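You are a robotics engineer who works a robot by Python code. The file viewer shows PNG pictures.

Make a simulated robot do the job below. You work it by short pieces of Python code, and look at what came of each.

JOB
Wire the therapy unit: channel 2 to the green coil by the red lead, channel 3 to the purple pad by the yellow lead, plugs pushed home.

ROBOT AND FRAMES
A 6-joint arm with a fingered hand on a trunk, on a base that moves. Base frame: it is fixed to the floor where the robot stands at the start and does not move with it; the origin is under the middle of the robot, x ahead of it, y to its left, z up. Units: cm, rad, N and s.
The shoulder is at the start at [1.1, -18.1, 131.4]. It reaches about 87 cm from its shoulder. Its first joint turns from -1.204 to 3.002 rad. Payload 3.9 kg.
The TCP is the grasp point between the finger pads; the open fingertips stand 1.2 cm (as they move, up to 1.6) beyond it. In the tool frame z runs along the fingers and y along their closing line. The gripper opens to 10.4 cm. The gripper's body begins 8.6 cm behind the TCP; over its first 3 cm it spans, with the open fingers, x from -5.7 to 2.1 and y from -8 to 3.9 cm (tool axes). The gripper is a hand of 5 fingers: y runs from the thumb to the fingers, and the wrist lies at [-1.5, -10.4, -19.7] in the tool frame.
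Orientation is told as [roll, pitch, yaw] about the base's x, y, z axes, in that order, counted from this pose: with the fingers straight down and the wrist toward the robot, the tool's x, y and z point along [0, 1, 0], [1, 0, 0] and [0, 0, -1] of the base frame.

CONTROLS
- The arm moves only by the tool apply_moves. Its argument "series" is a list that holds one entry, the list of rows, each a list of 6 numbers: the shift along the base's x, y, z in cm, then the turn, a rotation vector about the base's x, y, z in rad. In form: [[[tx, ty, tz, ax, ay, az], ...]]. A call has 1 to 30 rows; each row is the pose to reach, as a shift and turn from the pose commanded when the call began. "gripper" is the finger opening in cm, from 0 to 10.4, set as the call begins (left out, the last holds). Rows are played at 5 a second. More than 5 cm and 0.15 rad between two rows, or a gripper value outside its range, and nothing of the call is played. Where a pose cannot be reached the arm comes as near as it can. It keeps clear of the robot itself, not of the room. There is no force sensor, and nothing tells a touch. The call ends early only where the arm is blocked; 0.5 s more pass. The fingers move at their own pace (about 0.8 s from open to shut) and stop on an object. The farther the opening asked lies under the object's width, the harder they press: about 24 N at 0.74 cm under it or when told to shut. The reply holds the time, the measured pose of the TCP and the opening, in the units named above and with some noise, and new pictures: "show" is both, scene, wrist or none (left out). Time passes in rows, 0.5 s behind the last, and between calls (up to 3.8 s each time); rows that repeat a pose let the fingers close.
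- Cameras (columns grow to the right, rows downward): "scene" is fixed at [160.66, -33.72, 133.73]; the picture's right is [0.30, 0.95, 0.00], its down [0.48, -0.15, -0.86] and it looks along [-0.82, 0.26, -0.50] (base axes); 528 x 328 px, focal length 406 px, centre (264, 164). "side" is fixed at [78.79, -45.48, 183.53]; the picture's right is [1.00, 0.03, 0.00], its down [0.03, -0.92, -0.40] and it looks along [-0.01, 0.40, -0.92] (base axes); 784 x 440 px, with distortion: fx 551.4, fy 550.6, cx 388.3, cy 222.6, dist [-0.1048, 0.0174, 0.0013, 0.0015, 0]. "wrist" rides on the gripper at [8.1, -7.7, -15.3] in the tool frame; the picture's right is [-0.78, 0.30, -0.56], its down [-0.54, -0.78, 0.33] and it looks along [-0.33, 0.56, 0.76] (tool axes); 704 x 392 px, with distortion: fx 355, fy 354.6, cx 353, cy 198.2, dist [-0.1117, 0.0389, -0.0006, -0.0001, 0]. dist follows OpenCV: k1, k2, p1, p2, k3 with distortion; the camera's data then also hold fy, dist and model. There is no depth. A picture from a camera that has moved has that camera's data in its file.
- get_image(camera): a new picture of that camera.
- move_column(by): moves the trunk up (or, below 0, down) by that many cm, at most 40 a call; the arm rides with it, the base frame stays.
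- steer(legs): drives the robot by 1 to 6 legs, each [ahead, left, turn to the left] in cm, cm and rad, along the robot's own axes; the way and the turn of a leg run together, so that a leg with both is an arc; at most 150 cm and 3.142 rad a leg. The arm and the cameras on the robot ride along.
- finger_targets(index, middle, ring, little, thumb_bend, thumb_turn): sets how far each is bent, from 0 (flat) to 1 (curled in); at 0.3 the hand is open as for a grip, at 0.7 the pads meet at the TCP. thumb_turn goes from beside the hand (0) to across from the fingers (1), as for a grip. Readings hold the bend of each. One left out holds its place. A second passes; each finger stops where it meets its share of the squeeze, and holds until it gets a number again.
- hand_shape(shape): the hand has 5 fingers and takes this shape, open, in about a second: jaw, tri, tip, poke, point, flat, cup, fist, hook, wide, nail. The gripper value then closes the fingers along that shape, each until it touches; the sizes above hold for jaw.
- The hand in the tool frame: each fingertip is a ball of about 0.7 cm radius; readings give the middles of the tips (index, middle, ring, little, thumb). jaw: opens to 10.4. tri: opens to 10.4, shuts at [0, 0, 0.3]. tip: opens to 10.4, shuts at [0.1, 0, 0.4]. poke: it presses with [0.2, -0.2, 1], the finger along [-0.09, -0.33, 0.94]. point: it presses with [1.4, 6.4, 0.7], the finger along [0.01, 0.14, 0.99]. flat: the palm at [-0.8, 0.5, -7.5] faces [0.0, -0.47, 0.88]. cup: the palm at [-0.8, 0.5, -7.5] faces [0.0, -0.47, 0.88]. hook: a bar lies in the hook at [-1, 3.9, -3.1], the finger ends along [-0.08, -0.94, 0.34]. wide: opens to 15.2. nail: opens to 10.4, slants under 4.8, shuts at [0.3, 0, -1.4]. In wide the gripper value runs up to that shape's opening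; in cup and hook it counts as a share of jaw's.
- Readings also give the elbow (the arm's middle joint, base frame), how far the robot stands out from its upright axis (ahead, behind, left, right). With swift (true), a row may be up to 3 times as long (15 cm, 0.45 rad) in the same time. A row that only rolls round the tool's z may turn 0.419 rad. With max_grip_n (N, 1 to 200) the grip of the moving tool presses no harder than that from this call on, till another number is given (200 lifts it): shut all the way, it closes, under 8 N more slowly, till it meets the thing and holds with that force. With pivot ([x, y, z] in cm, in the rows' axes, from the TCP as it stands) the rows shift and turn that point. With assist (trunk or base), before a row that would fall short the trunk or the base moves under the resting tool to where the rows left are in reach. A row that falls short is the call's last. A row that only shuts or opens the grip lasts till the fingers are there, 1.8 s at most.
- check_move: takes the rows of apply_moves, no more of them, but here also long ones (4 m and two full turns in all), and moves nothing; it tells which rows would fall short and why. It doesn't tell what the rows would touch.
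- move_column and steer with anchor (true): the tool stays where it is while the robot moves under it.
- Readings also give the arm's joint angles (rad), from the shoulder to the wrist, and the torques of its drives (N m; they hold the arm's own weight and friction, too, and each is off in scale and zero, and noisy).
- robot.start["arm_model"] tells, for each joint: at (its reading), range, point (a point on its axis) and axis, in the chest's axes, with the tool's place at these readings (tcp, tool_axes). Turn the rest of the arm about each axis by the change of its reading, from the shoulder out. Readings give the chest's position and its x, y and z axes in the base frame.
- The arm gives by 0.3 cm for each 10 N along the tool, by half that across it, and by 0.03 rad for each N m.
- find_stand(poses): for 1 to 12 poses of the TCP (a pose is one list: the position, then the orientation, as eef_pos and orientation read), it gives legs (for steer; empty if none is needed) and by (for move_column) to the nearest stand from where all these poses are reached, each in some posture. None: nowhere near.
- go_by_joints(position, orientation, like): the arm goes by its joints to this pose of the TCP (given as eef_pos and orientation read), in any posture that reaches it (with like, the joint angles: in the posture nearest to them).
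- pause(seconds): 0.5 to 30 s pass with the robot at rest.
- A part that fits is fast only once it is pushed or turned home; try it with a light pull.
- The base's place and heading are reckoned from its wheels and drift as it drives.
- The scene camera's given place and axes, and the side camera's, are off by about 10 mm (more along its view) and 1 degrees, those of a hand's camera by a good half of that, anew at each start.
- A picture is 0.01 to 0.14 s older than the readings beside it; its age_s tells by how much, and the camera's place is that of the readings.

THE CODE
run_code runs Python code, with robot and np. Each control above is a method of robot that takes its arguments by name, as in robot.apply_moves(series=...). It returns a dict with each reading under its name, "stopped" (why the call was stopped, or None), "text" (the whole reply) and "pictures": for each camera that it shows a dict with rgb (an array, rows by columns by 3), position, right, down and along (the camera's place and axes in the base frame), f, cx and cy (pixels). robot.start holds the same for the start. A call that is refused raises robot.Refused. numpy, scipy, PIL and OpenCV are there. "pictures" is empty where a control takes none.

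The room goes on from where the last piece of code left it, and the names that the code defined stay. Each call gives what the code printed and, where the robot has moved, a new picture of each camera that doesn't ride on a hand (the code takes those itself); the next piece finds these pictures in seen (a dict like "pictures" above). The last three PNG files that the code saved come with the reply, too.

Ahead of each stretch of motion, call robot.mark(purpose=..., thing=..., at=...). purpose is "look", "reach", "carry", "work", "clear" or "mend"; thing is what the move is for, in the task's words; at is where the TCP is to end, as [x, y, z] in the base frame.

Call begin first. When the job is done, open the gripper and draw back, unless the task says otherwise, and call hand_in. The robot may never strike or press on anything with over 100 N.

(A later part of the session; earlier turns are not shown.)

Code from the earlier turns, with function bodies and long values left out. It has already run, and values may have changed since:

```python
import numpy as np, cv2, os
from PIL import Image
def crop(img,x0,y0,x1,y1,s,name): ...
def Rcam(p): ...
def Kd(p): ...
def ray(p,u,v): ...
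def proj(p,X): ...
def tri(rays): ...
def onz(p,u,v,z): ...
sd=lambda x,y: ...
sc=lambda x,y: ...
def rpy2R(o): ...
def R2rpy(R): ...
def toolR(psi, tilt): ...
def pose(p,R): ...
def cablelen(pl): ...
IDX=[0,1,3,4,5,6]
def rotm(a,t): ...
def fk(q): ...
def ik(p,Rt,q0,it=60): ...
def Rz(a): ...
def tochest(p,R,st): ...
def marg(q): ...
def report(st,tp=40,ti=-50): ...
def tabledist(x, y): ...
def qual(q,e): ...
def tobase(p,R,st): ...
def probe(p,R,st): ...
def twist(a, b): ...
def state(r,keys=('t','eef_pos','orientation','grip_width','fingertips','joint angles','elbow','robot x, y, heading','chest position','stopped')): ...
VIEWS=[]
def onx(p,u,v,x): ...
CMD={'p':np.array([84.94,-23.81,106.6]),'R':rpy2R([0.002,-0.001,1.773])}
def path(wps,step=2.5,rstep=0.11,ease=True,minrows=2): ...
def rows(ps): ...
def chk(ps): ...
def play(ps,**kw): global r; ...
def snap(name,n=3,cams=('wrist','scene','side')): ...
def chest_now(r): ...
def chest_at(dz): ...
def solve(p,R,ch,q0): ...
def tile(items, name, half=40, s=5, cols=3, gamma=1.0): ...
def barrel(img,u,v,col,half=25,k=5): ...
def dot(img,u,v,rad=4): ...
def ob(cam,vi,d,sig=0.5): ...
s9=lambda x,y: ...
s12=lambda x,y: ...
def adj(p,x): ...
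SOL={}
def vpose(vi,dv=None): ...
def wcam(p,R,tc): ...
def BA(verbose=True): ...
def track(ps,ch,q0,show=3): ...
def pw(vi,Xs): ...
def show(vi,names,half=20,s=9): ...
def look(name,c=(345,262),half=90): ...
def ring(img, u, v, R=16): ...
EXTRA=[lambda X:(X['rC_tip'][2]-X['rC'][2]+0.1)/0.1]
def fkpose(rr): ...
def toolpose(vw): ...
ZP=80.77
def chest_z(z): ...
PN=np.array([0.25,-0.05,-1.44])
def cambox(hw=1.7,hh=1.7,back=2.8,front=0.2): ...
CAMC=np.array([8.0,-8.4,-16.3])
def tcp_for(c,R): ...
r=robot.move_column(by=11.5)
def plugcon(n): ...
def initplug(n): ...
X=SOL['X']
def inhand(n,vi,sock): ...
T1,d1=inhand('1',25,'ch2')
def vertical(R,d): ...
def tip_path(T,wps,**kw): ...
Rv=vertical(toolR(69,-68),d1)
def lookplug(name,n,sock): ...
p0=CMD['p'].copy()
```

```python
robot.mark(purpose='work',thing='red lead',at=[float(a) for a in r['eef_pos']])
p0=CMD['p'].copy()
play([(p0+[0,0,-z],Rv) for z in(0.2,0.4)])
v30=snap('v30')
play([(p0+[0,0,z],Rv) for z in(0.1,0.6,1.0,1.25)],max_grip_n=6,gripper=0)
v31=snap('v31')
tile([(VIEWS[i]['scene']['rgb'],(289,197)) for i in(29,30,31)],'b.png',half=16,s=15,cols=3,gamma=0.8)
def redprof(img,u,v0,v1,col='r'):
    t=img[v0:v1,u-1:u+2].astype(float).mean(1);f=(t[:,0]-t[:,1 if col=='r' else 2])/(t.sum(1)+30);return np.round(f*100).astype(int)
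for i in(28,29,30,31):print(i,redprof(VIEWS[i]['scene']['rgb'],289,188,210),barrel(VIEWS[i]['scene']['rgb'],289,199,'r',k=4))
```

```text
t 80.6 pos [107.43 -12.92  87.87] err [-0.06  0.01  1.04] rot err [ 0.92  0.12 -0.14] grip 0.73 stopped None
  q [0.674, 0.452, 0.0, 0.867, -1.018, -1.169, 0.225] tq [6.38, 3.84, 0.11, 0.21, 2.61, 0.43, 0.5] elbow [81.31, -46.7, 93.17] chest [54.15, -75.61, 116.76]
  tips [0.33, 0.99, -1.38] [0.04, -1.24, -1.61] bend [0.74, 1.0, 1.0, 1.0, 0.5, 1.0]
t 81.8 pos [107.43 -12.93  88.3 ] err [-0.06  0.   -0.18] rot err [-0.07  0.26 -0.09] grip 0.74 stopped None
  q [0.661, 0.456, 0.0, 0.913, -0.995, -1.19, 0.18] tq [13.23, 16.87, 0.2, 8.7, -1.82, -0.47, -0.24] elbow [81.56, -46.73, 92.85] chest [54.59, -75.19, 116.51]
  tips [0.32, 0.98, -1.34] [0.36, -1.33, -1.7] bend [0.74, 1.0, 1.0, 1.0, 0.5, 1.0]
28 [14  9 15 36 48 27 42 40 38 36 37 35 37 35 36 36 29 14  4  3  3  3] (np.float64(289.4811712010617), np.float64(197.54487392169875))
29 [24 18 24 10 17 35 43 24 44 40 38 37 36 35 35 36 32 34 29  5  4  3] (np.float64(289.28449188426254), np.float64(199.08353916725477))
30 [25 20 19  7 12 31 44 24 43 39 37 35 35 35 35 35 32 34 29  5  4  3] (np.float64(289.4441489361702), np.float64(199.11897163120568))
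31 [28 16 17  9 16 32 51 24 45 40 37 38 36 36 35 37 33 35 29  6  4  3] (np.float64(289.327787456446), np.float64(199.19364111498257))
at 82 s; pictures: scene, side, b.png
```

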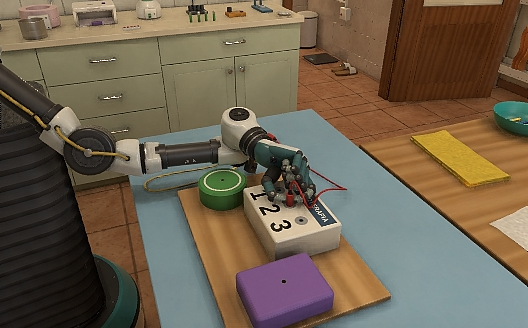

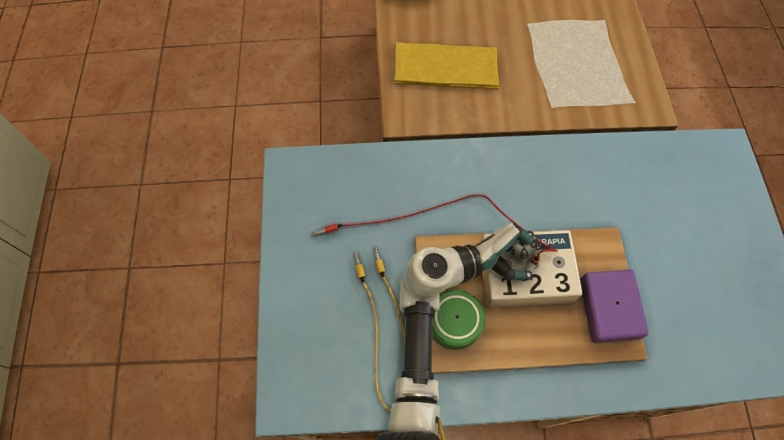

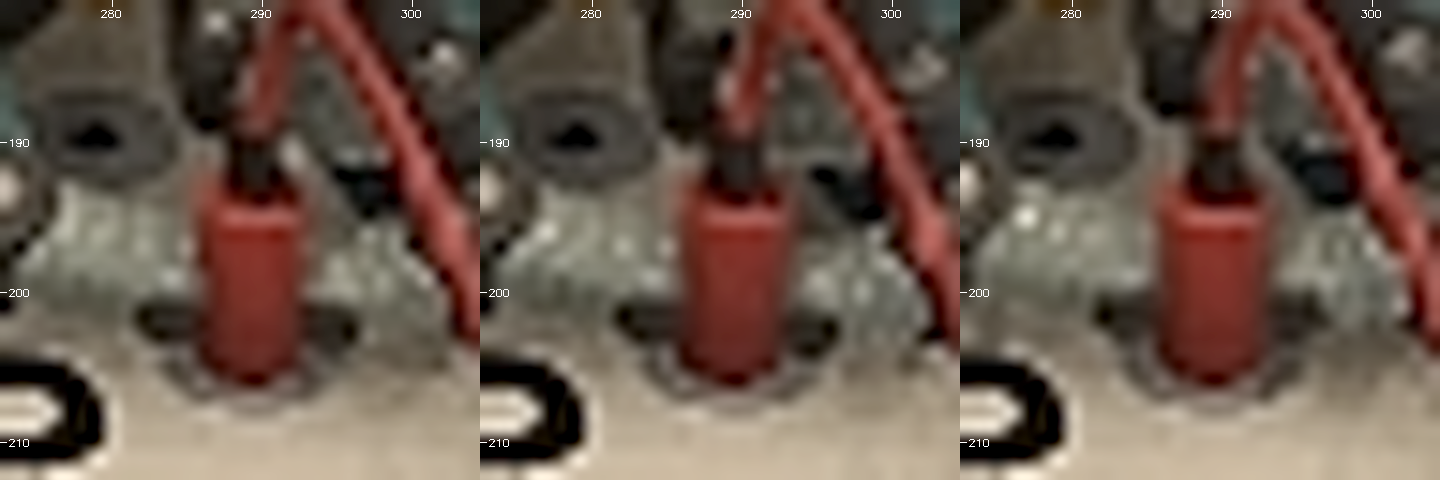

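```python
si=v31['side']['rgb'];fs=SOL['fx']['side']
uv=barrel(si,331,229,'r',k=4);Cb=onz(fs,*uv,ZP);print(uv,Cb)
tile([(si,(328,230)),(si,(370,262))],'a.png',half=24,s=12,cols=2)
Tb=onz(fs,312.8,235.4,ZP-0.1);d=Tb-Cb;azb=np.degrees(np.arctan2(d[1],d[0]))%360;print(Tb,azb,np.linalg.norm(d))
TILT=25
Rg=toolR(azb-90,TILT);ax=np.array([np.cos(np.radians(azb)),np.sin(np.radians(azb)),0]);G=Cb-0.45*ax
c0=CMD['p']+Rv@PN
back=-Rv[:,2]
R1=toolR(72,-66);R2_=toolR(92,-22)
ps=[(CMD['p']+[0,0,-0.15],Rv)]*2+path([(tcp_for(c0+3.5*back+[0,0,1.0],Rv),Rv),(tcp_for(c0+8*back+[0,0,3.5],R1),R1),(tcp_for([82,-6,93],R2_),R2_),(tcp_for(G+[0,0,4.5],Rg),Rg)],step=2.8,rstep=0.115)
o=track(ps,chest_now(r),r['joint angles'],show=3);print('min cam z',min((p+R@CAMC)[2] for p,R in ps));t=chk(ps)
q,e,pts=solve(tcp_for(G,Rg),Rg,chest_now(r),o[-1][0]);print(e,q,pts[2])
for psi in(55,70,85):
    R=toolR(psi,-71);p=tcp_for(X['coil']+[0,0,1.3],R);q,e,pts=solve(p,R,chest_now(r),r['joint angles']);print(psi,'%.2f'%e,q[IDX],pts[2],pts[4],'cam',p+R@CAMC)
```

```text
(np.float64(331.0325557103064), np.float64(227.87221448467966)) [68.24 -2.06 80.77]
[64.58 -3.61 80.67] 202.85927076003392 3.9687118793699736
   0 [107.49 -12.93  88.33] e0.0 [ 0.67  0.46  0.9  -1.   -1.18  0.19] dq0.02 elb [ 81.69 -46.59  92.94] w [ 86.36 -16.43  94.79]
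   3 [104.92 -12.    90.04] e0.0 [ 0.71  0.42  0.92 -1.02 -1.22  0.14] dq0.02 elb [ 80.18 -45.66  93.17] w [ 83.79 -15.5   96.5 ]
   6 [100.48 -10.31  94.02] e0.0 [ 0.78  0.36  1.07 -0.88 -1.32 -0.06] dq0.06 elb [ 78.16 -43.94  94.19] w [ 80.61 -14.81 103.27]
   9 [94.34 -8.63 93.68] e0.0 [ 0.81  0.31  1.23 -0.63 -1.41 -0.15] dq0.09 elb [ 76.24 -43.31  94.35] w [ 78.3  -15.67 107.6 ]
  12 [87.23 -6.99 92.66] e0.0 [ 0.83  0.26  1.36 -0.36 -1.49 -0.15] dq0.10 elb [ 74.79 -42.91  94.5 ] w [ 76.97 -16.41 110.17]
  15 [80.86 -5.43 91.25] e0.0 [ 0.85  0.27  1.4  -0.04 -1.52 -0.1 ] dq0.11 elb [ 74.76 -42.47  95.01] w [ 77.49 -15.85 110.75]
  18 [75.51 -4.01 88.95] e0.0 [ 0.9   0.29  1.3   0.28 -1.5  -0.08] dq0.10 elb [ 75.24 -41.48  96.34] w [ 78.93 -13.2  109.07]
  21 [71.26 -2.84 86.24] e0.0 [ 0.95  0.3   1.11  0.57 -1.42 -0.13] dq0.09 elb [ 75.57 -40.45  97.86] w [ 80.34 -10.32 105.27]
  24 [68.28 -1.99 83.86] e0.0 [ 1.05  0.31  0.82  0.78 -1.32 -0.27] dq0.11 elb [ 75.32 -38.77 100.57] w [ 81.27  -7.86 101.11]
min cam z 84.81971786679799
25 rows: every row is in reach
0.0018017143745681242 [ 1.08  0.29  0.    0.63  0.8  -1.21 -0.39] [ 74.79 -38.32 101.3 ]
55 0.00 [ 0.52  0.2   1.26 -1.13 -1.68  0.11] [ 74.25 -50.58  87.98] [ 72.13 -20.88  94.68] cam [ 73.43 -19.28  84.58]
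70 0.00 [ 0.36  0.21  1.49 -1.08 -1.49 -0.02] [ 75.6  -55.08  85.87] [ 72.52 -26.    94.68] cam [ 73.36 -24.13  84.58]
85 0.00 [ 0.21  0.26  1.69 -0.95 -1.31 -0.12] [ 78.13 -59.54  84.84] [ 74.23 -30.85  94.68] cam [ 74.55 -28.82  84.58]
at 82 s; pictures: scene, side, a.png
```

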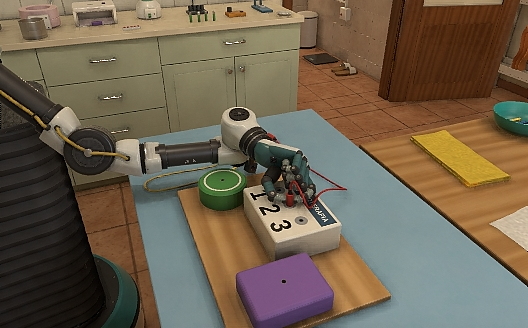

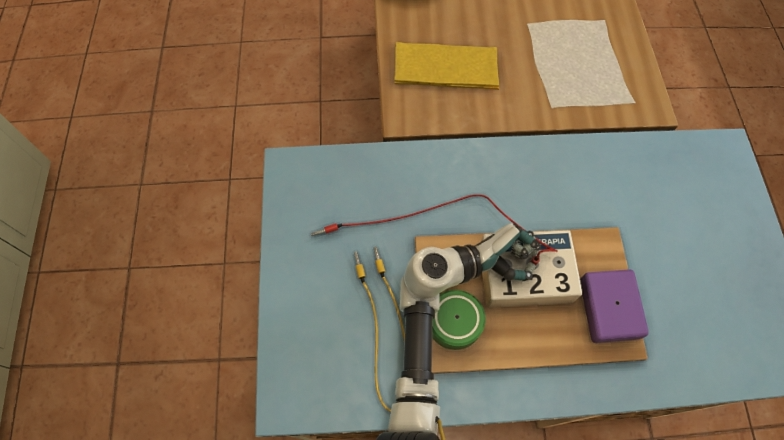

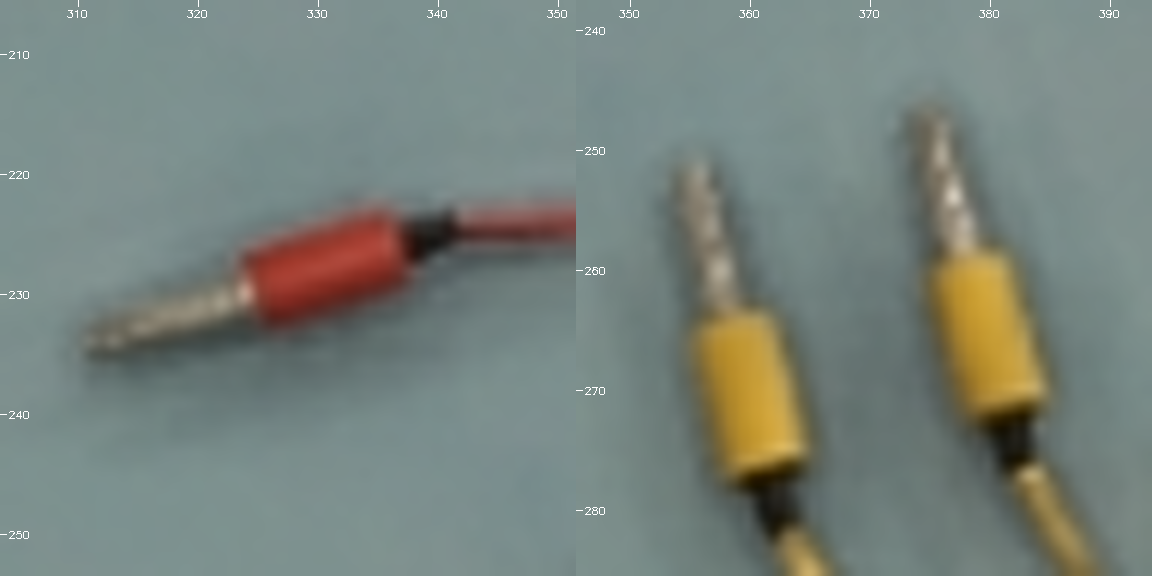

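```python
robot.mark(purpose='clear',thing='red lead',at=[float(a) for a in ps[6][0]])
play(ps[:7],gripper=2.4)
v32=look('v32',c=(330,240),half=150)
```

```text
t 83.7 pos [100.53 -10.61  93.91] err [ 0.05 -0.3  -0.11] rot err [-0.03 -0.02 -0.  ] grip 2.51 stopped None
  q [0.77, 0.363, 0.0, 1.087, -0.887, -1.328, -0.061] tq [14.03, 9.54, 0.15, 7.15, -0.99, 0.57, 0.03] elbow [78.0, -44.33, 94.12] chest [54.31, -75.27, 116.66]
  tips [0.17, 1.99, -1.4] [0.15, -2.03, -1.57] bend [0.71, 0.93, 0.95, 0.96, 0.5, 1.0]
view 32 tips [[ 99.92  -8.25  94.4 ]
 [ 98.52 -12.02  94.47]]
at 84 s; pictures: scene, side, a.png, b.png
```

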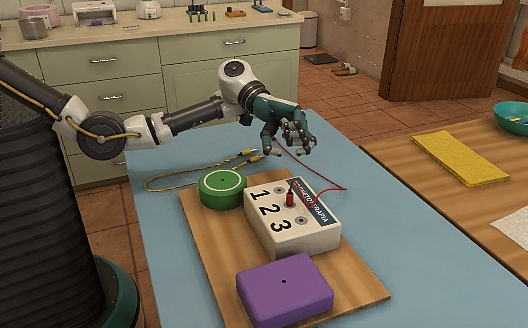

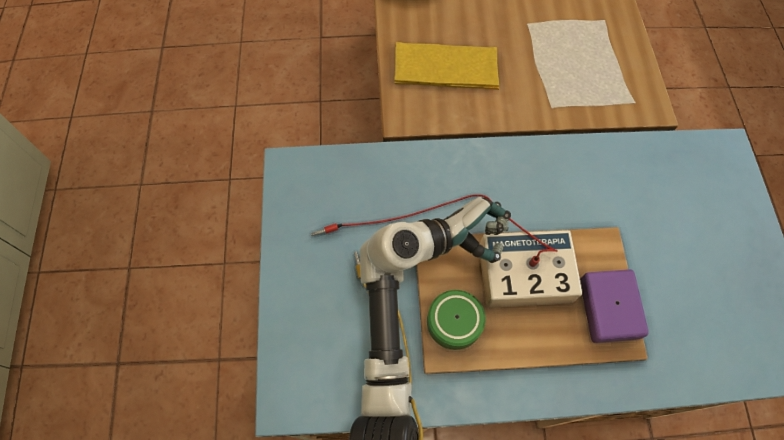

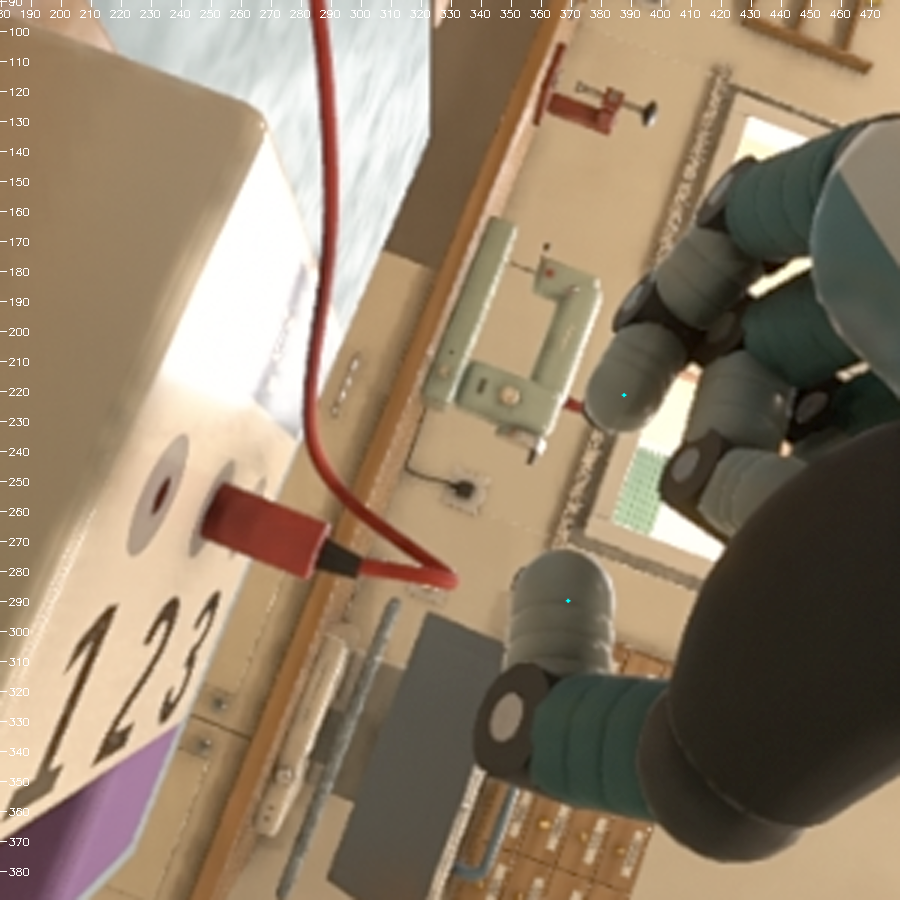

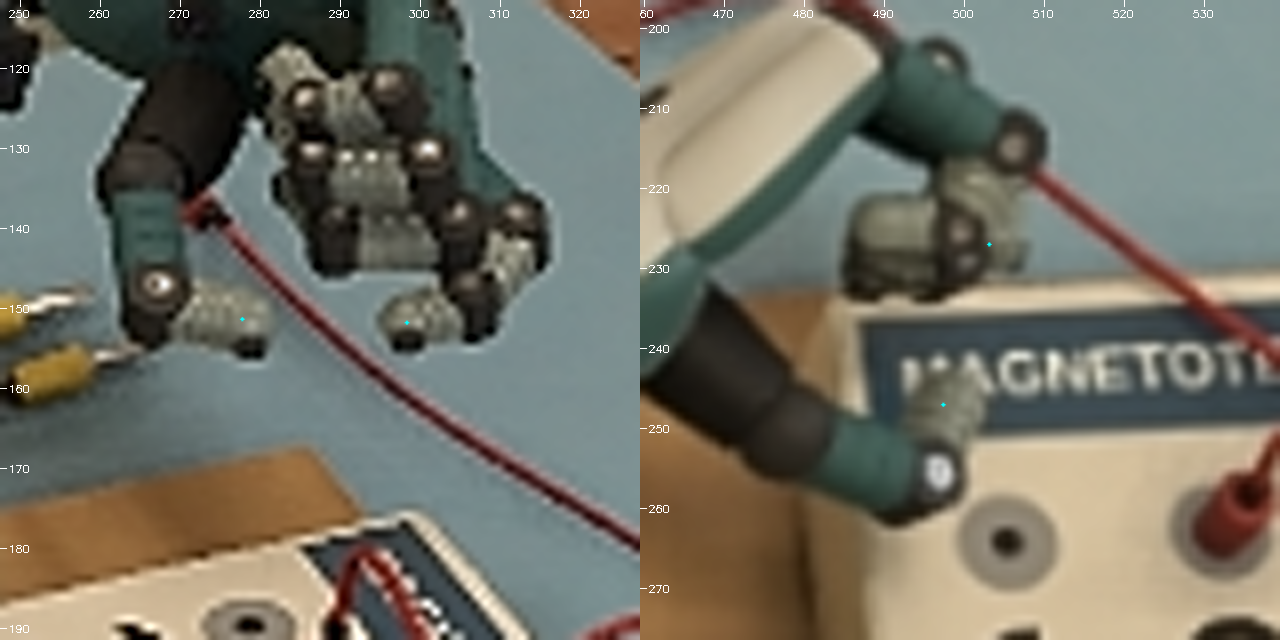

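```python
Tb=onz(fs,311.9,234.1,ZP-0.1);d=Tb-Cb;azb=np.degrees(np.arctan2(d[1],d[0]))%360;print(azb)
Rg=toolR(azb-90,TILT);ax=np.array([np.cos(np.radians(azb)),np.sin(np.radians(azb)),0]);G=Cb-0.45*ax
ps=path([(tcp_for([82,-6,93],R2_),R2_),(tcp_for(G+[0,0,3.5],Rg),Rg)],step=2.8,rstep=0.115)
robot.mark(purpose='reach',thing='red lead',at=[float(a) for a in tcp_for(G,Rg)])
play(ps);v33=snap('v33');vi=len(VIEWS)-1
uv=pw(vi,[Cb,Tb]);print(vi,uv)
tile([(v33['wrist']['rgb'],(360,260),uv)],'a.png',half=70,s=7,cols=1,gamma=0.8)
```

```text
198.05152496093265
t 87.8 pos [68.27 -1.95 83.13] err [-0.02  0.05  0.27] rot err [ 0.01  0.16 -0.39] grip 2.51 stopped None
  q [0.974, 0.298, 0.0, 0.934, 0.737, -1.288, -0.145] tq [15.46, 5.89, 0.07, 8.04, 0.04, 0.78, -0.08] elbow [75.21, -40.25, 98.58] chest [54.29, -75.22, 116.67]
  tips [0.17, 1.99, -1.4] [0.27, -1.94, -1.48] bend [0.71, 0.93, 0.95, 0.96, 0.5, 1.0]
33 [[354.62 274.6 ]
 [290.34 251.8 ]]
at 88 s; pictures: scene, side, a.png
```

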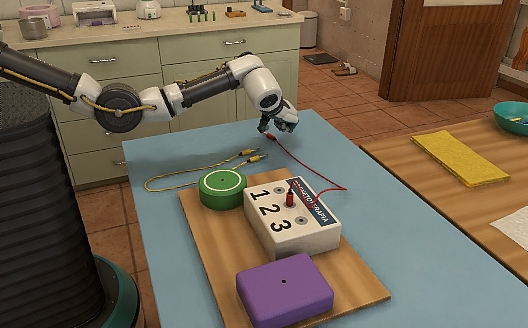

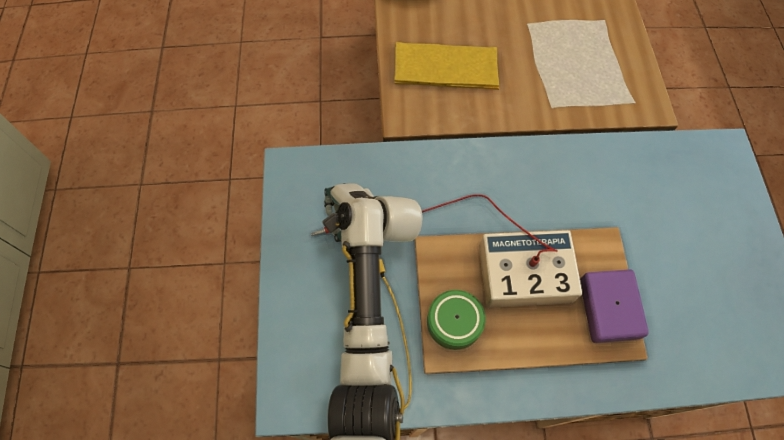

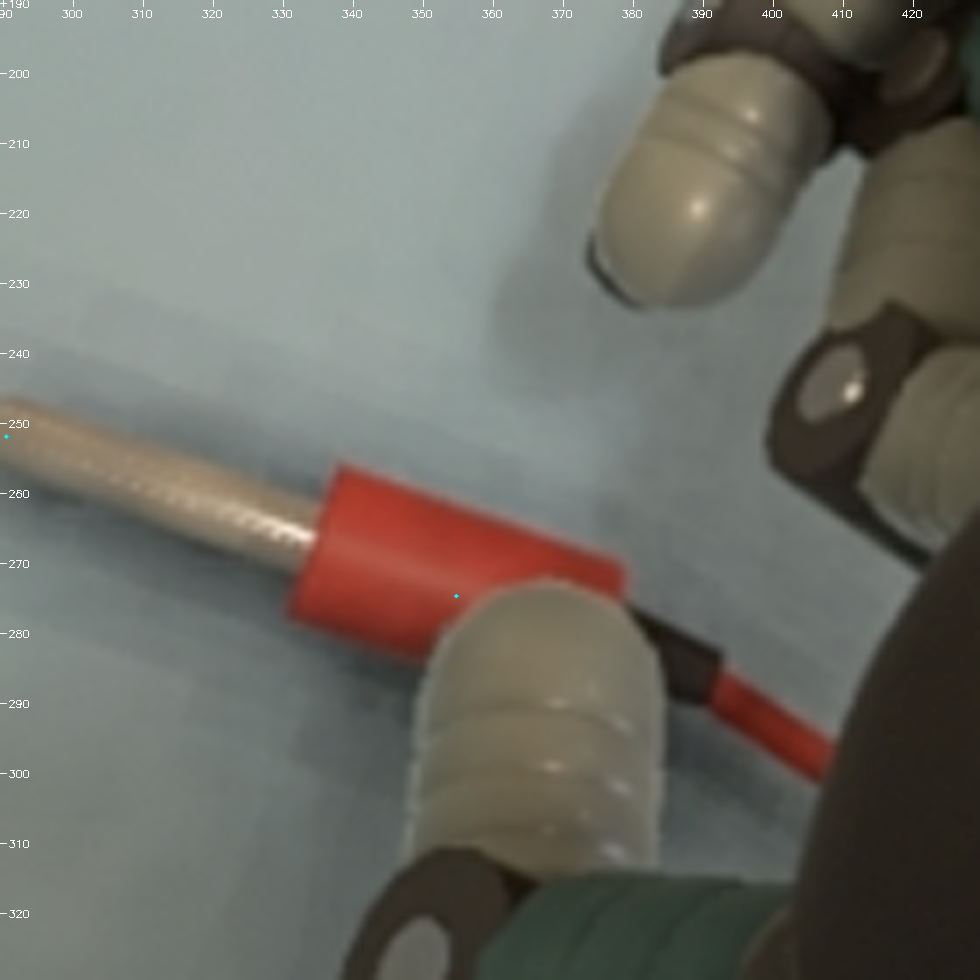

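```python
robot.mark(purpose='reach',thing='red lead',at=[float(a) for a in tcp_for(G,Rg)])
pg=tcp_for([G[0],G[1],80.38],Rg)
play(path([(pg,Rg)],step=0.75));v34=snap('v34',cams=('wrist',))
p,R=vpose(len(VIEWS)-1);print(np.array(r['fingertips'])[[0,4]]@R.T+p)
tile([(v34['wrist']['rgb'],(355,250))],'a.png',half=75,s=6,cols=1,gamma=0.8)
```

```text
t 89.5 pos [68.28 -2.04 79.38] err [-0.01 -0.04  0.41] rot err [-0.07  0.2  -0.05] grip 2.52 stopped None
  q [0.988, 0.286, 0.0, 0.796, 0.757, -1.197, -0.237] tq [13.84, 3.93, 0.05, 5.98, -0.03, 0.47, -0.24] elbow [75.19, -40.37, 98.82] chest [54.28, -75.3, 116.68]
  tips [0.17, 1.99, -1.4] [0.27, -1.94, -1.48] bend [0.71, 0.93, 0.95, 0.96, 0.5, 1.0]
[[68.04  0.01 80.72]
 [69.21 -3.74 80.83]]
at 90 s; pictures: scene, side, a.png
```

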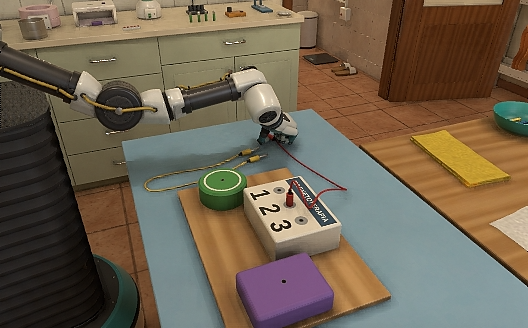

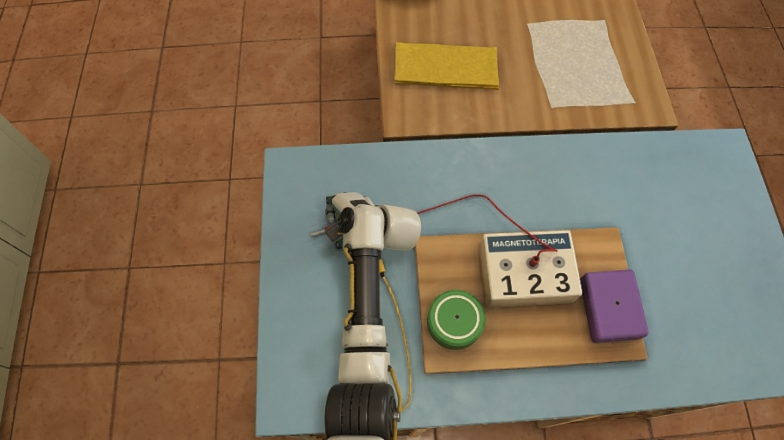

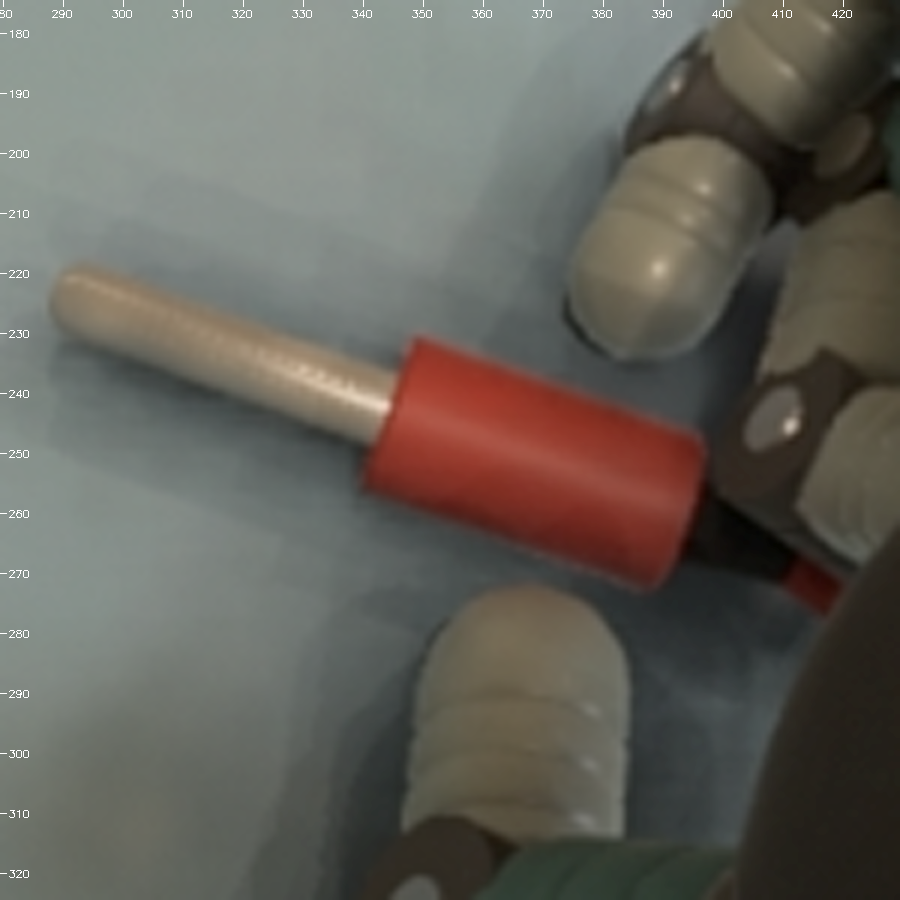

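```python
play([(CMD['p'],Rg)]*4,gripper=0,max_grip_n=5)
robot.mark(purpose='carry',thing='red lead',at=[93.1,-22.4,87.0])
p0=CMD['p'].copy()
play([(p0+[0,0,0.8],Rg),(p0+[0,0,1.6],Rg),(p0+[0.1,-0.1,2.4],Rg),(p0+[0.3,-0.3,3.4],Rg),(p0+[0.8,-0.6,4.6],Rg)])
v35=look('v35',c=(355,250),half=75)
Ri=toolR(65,-69);Rm=toolR(90,-22)
ps=path([(tcp_for([79,-8,92],Rm),Rm),(tcp_for(X['coil']+[0,0,7.5],Ri),Ri)],step=2.3,rstep=0.1);t=chk(ps)
o=track(ps,chest_now(r),r['joint angles'],show=3)
```

```text
t 90.9 pos [68.23 -1.98 79.26] err [-0.06  0.02  0.29] rot err [ 0.04  0.24 -0.05] grip 1.1 stopped None
  q [0.988, 0.286, 0.0, 0.792, 0.756, -1.194, -0.239] tq [13.41, 5.63, 0.14, 6.49, -0.02, 0.2, -0.15] elbow [74.81, -39.95, 98.91] chest [54.27, -75.27, 116.67]
  tips [0.41, 1.18, -1.4] [0.31, -1.37, -1.64] bend [0.74, 0.95, 0.97, 0.98, 0.5, 1.0]
t 92.5 pos [69.14 -2.82 83.81] err [ 0.05 -0.22  0.24] rot err [-0.17  0.16 -0.05] grip 0.99 stopped None
  q [0.942, 0.323, 0.0, 1.005, 0.757, -1.328, -0.126] tq [15.85, 5.99, 0.08, 7.52, 0.22, 0.79, -0.17] elbow [76.25, -40.97, 98.02] chest [54.29, -75.24, 116.66]
  tips [0.35, 1.12, -1.26] [0.31, -1.37, -1.64] bend [0.74, 0.98, 0.99, 1.0, 0.5, 1.0]
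view 35 tips [[69.01 -1.73 84.97]
 [69.97 -4.04 85.31]]
22 rows: every row is in reach
   0 [69.68 -2.69 84.15] e0.0 [ 0.94  0.32  1.03  0.7  -1.33 -0.11] dq0.05 elb [ 75.89 -40.72  97.87] w [ 81.14  -9.98 101.94]
   3 [72.05 -3.43 86.3 ] e0.0 [ 0.89  0.3   1.21  0.47 -1.42 -0.03] dq0.09 elb [ 75.29 -41.62  96.47] w [ 79.4  -11.94 105.64]
   6 [75.16 -5.01 88.61] e0.0 [ 0.85  0.25  1.36  0.17 -1.51 -0.01] dq0.10 elb [ 74.09 -42.55  95.08] w [ 76.98 -14.67 108.7 ]
   9 [78.8  -7.3  90.44] e0.0 [ 0.79  0.2   1.47 -0.15 -1.55 -0.06] dq0.11 elb [ 72.66 -43.92  93.4 ] w [ 74.37 -17.67 109.77]
  12 [ 82.73 -10.32  91.55] e0.0 [ 0.75  0.16  1.48 -0.47 -1.58 -0.11] dq0.10 elb [ 71.56 -44.92  92.34] w [ 72.28 -19.18 109.24]
  15 [ 86.69 -14.45  92.4 ] e0.0 [ 0.68  0.16  1.5  -0.73 -1.6  -0.15] dq0.08 elb [ 71.81 -46.65  90.82] w [ 71.29 -20.81 107.33]
  18 [ 90.29 -18.83  92.87] e0.0 [ 0.58  0.19  1.53 -0.92 -1.62 -0.15] dq0.06 elb [ 73.35 -49.12  89.07] w [ 71.52 -22.71 104.41]
  21 [ 93.11 -22.51  92.99] e0.0 [ 0.48  0.24  1.55 -1.05 -1.63 -0.14] dq0.03 elb [ 75.42 -51.59  87.79] w [ 72.49 -24.42 101.46]
at 92 s; pictures: scene, side, a.png, b.png
```

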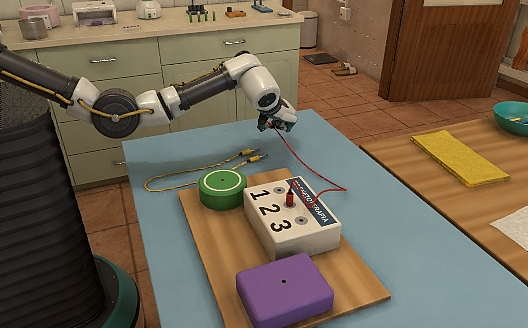

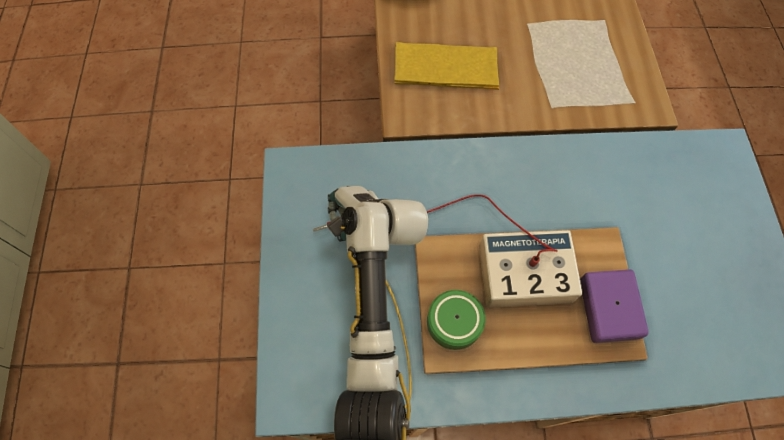

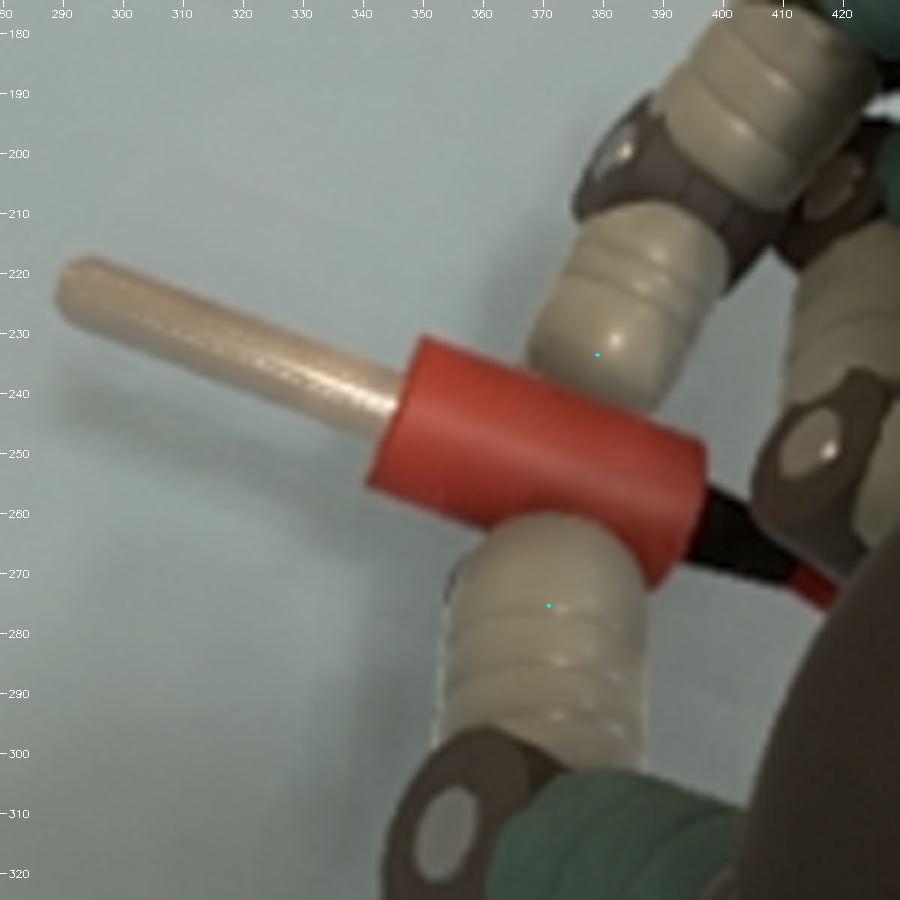

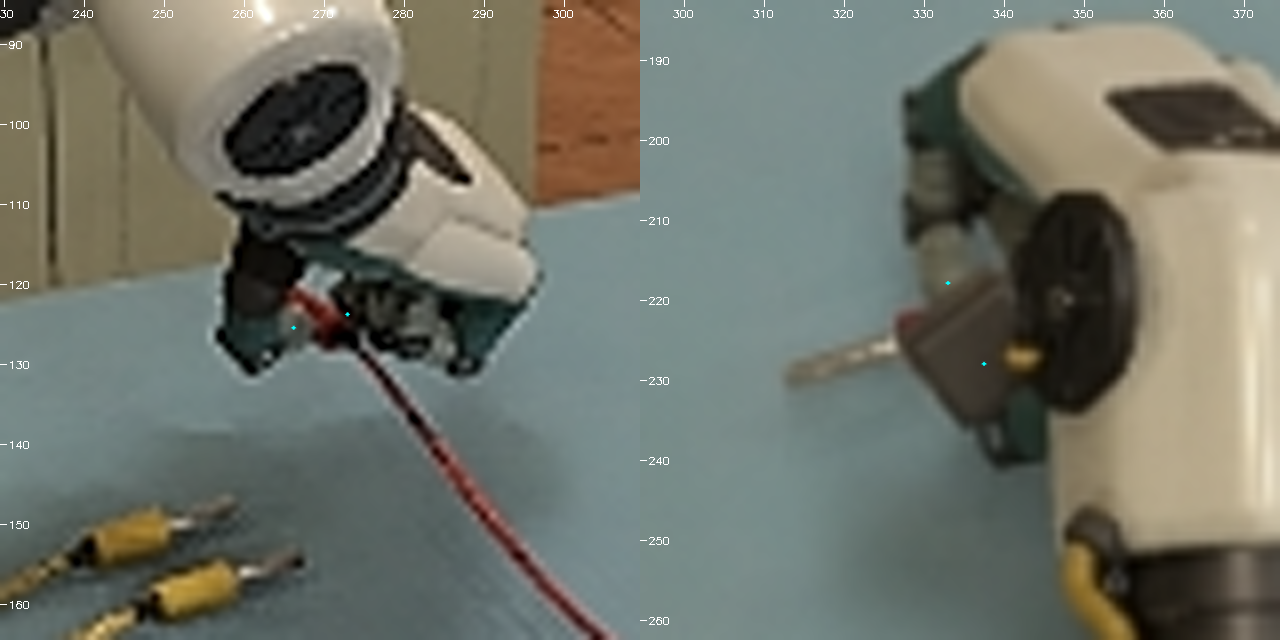

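```python
robot.mark(purpose='carry',thing='red lead',at=[93.1,-22.4,87.0])
play(ps);v36=snap('v36');vi=len(VIEWS)-1
p,R=vpose(vi);c=p+R@(PN-[0,0,0])-[0,0,2]
a=proj(SOL['fx']['scene'],c)[0];b=proj(SOL['fx']['side'],c)[0];print(vi,a,b,pw(vi,[X['coil']]))
w=v36['wrist']['rgb']
tile([(w,(302,226)),(w,(348,243)),(w,(396,262)),(w,pw(vi,[X['coil']])[0],pw(vi,[X['coil']]))],'a.png',half=24,s=10,cols=2,gamma=0.8)
tile([(v36['scene']['rgb'],a),(v36['side']['rgb'],b)],'b.png',half=24,s=14,cols=2,gamma=0.8)
Image.fromarray(w).save('w.png')
```

```text
t 97.4 pos [ 93.13 -22.67  93.13] err [ 0.02 -0.16  0.14] rot err [ 0.11  0.09 -0.26] grip 0.99 stopped None
  q [0.485, 0.225, 0.0, 1.553, -1.065, -1.639, -0.143] tq [11.33, 7.37, 0.1, 6.6, -0.94, 0.55, -0.07] elbow [75.39, -51.65, 87.69] chest [54.37, -75.41, 116.69]
  tips [0.35, 1.12, -1.26] [0.31, -1.37, -1.64] bend [0.74, 0.98, 0.99, 1.0, 0.5, 1.0]
36 [219.7  157.16] [460.57 309.52] [[236.8  191.46]]
at 97 s; pictures: scene, side, a.png, b.png, w.png
```

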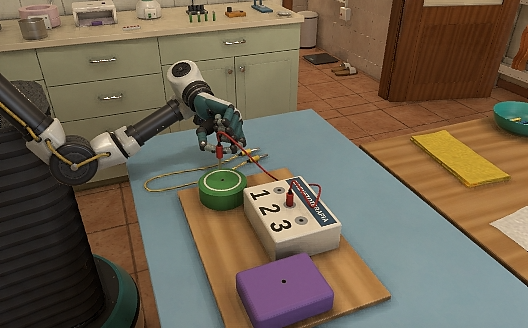

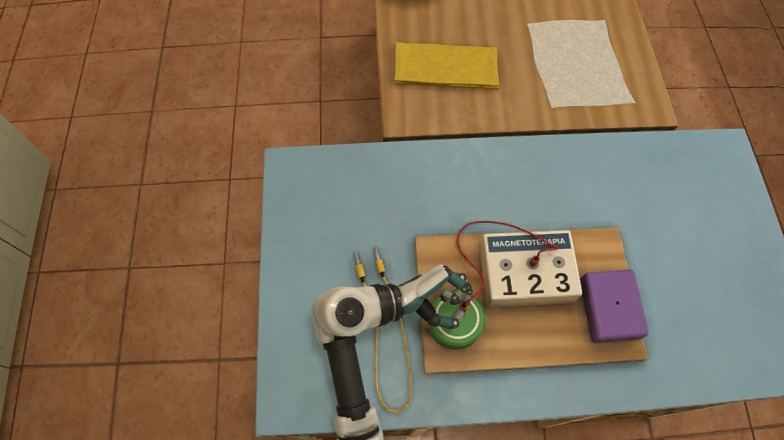

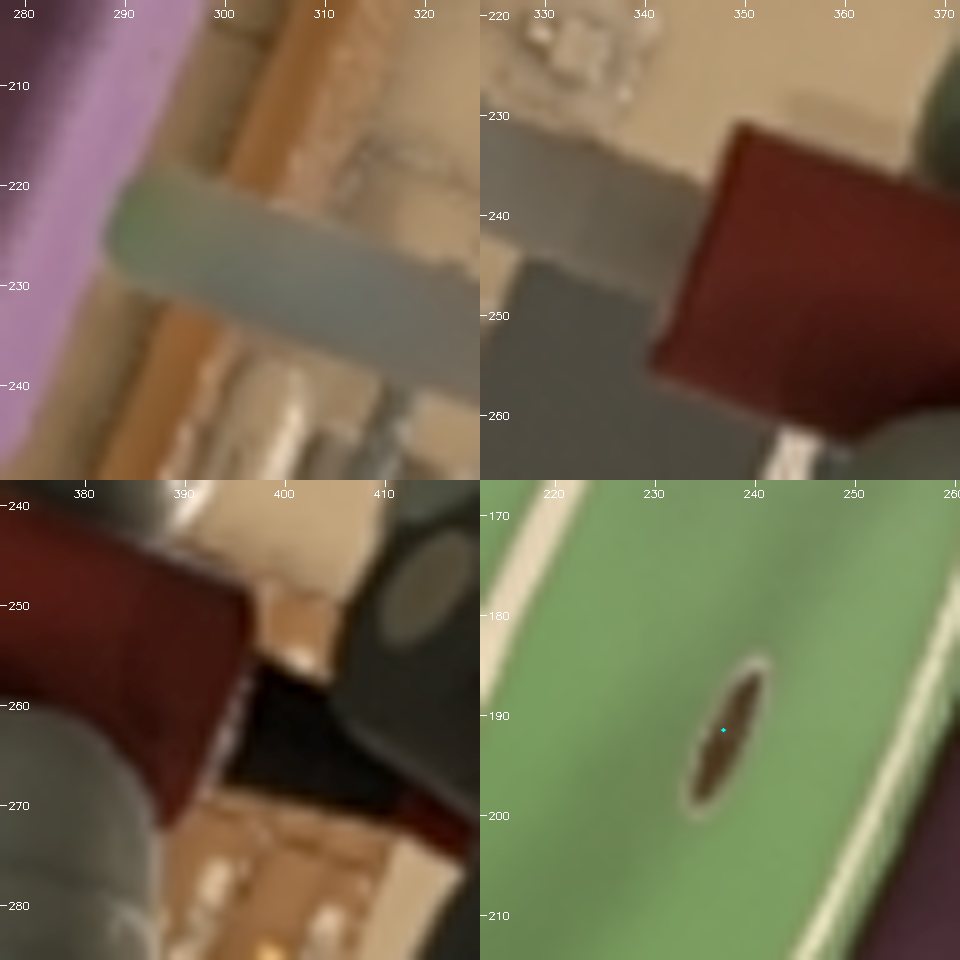

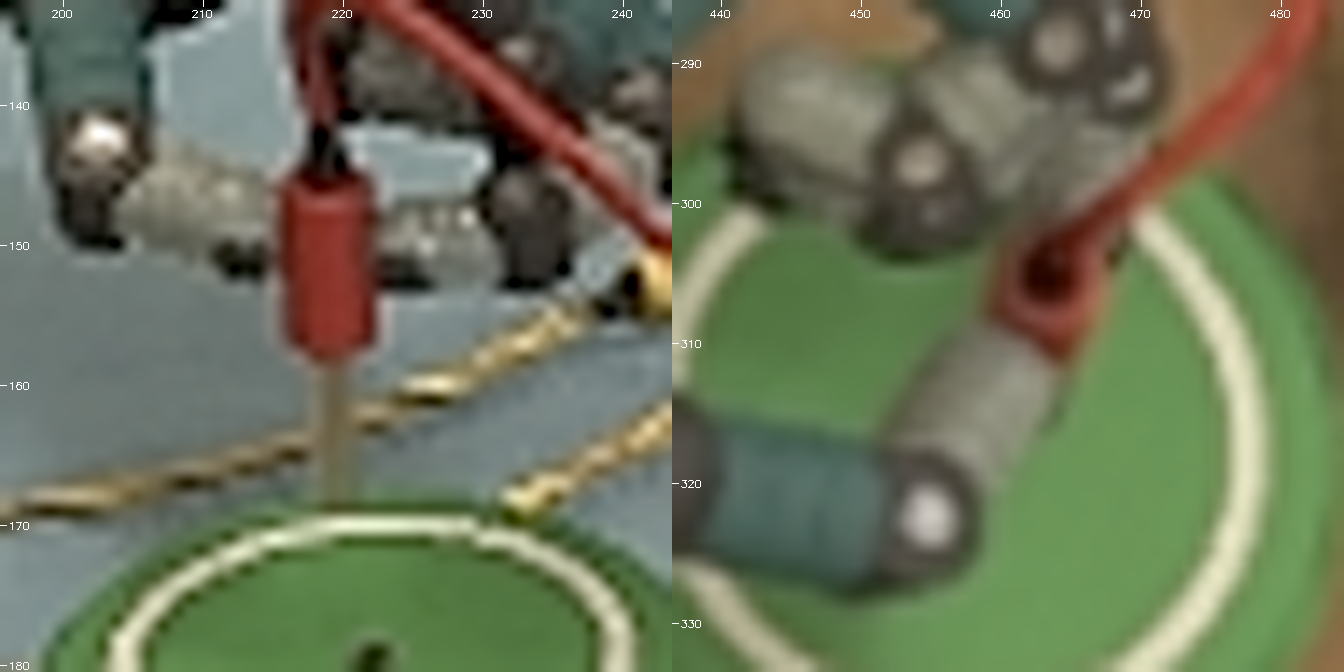

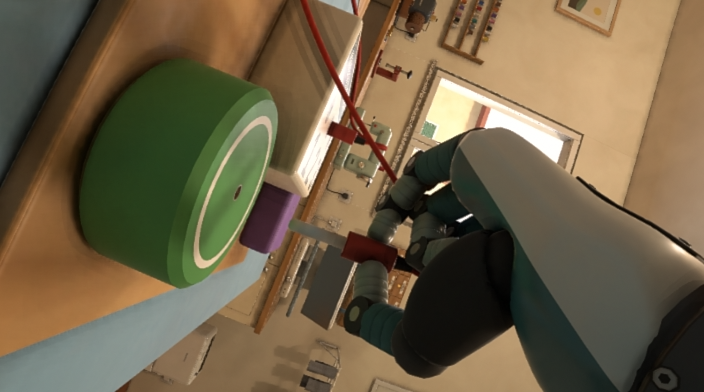

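```python
ob('wrist',36,{'@T2':(294.0,225.1),'@F2':(344.8,243.0),'@B2':(391.9,261.0),'coil':(237.2,192.2)},0.5)
ob('scene',36,{'@T2':(219.5,167.4),'@B2':(218.8,145.9)},0.5);ob('scene',36,{'@C2':barrel(v36['scene']['rgb'],219,151,'r',k=4)},0.4);ob('side',36,{'@B2':(463.4,305.6)},0.6)
ob('side',35,{'@T2':(313.5,229.5)},0.9)
initplug('2');EXTRA.append(plugcon('2'));BA(False);X=SOL['X']
T2,d2=inhand('2',36,'coil')
def ellipse_check(n):
    F=X['@F'+n];d=X['@T'+n]-X['@B'+n];d/=np.linalg.norm(d);u=F-SOL['tc']['position'];print('front face minor axis px',-27*d@u/np.linalg.norm(u))
ellipse_check('2')
Rv=vertical(toolR(65,-68),d2)
ps=tip_path(T2,[(X['coil']+[0,0,1.8],Rv),(X['coil']+[0,0.05,0.7],Rv)],step=0.7,rstep=0.05)
o=track(ps,chest_now(r),r['joint angles'],show=2);print('cam',ps[-1][0]+Rv@CAMC)
```

```text
cost 35.67376915275753 n 208
wrist [ 0.51 -0.35  0.06] [0.43 0.08 0.21] +- [0.05 0.05 0.05] [0.1  0.11 0.09]
  res wrist 0 #4 [-0.7 -2.8]
  res wrist 2 #4 [0.85 1.72]
  res wrist 5 #0 [-0.98 -1.35]
  res scene 22 @T1 [ 0.21 -1.39]
tool: T [ 4.25 -0.25  0.3 ] [0.06 0.09 0.16] C [ 0.52 -0.06 -1.09] d [ 0.94 -0.04  0.35] alpha 69.7 L 5.30
world: tip-socket [ 0.11 -0.42  3.23] dir [-0.03 -0.03 -1.  ] socket [ 91.79 -21.97  85.78] [0.06 0.04 0.06] pose-cmd [ 0.02 -0.2   0.1 ] [ 0.13  0.03 -0.28]
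front face minor axis px 2.5983620826152483
   0 [ 93.02 -22.48  92.61] e0.0 [ 0.48  0.23  1.53 -1.06 -1.62 -0.11] dq0.03 elb [ 75.28 -51.9   87.71] w [ 72.34 -24.49 100.87]
   2 [ 92.9  -22.4   91.51] e0.0 [ 0.46  0.22  1.51 -1.09 -1.59 -0.05] dq0.03 elb [ 75.12 -52.55  87.33] w [ 72.05 -24.62  99.29]
   4 [ 92.9  -22.36  90.58] e0.0 [ 0.45  0.22  1.49 -1.1  -1.58 -0.03] dq0.01 elb [ 75.07 -52.83  87.18] w [ 72.05 -24.57  98.36]
cam [ 73.02 -22.27  88.37]
at 97 s; pictures: none, as the robot has not moved
```

```python
robot.mark(purpose='carry',thing='red lead',at=[float(a) for a in X['coil']+[0,0,-2.65]-Rv@T2])
play(ps);v37=lookplug('v37','2','coil')
vi=len(VIEWS)-1;p,R=vpose(vi);a=pw(vi,[p+R@T2,X['coil']])
tile([(v37['wrist']['rgb'],a.mean(0),a)],'a.png',half=35,s=10,cols=1)
```

```text
t 98.8 pos [ 92.89 -22.49  90.65] err [-0.01 -0.13  0.07] rot err [ 0.13  0.06 -0.35] grip 0.99 stopped None
  q [0.447, 0.208, 0.0, 1.503, -1.11, -1.587, -0.035] tq [10.43, 6.2, 0.11, 6.96, -0.95, 0.51, -0.01] elbow [74.76, -53.04, 87.25] chest [54.36, -75.41, 116.69]
  tips [0.35, 1.12, -1.26] [0.31, -1.37, -1.64] bend [0.74, 0.98, 0.99, 1.0, 0.5, 1.0]
view 37 pred wrist [[294.0, 224.9], [344.3, 243.1], [392.2, 261.0], [280.0, 218.6]] scene [[221.6, 176.6], [220.9, 165.9], [220.1, 155.2], [222.1, 179.6]] side [[456.9, 315.7], [458.6, 311.9], [460.4, 308.2], [456.6, 316.4]]
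tip-socket [-0.03 -0.05  0.76] dir [-0.  0. -1.]
at 99 s; pictures: scene, side, b.png, a.png
```

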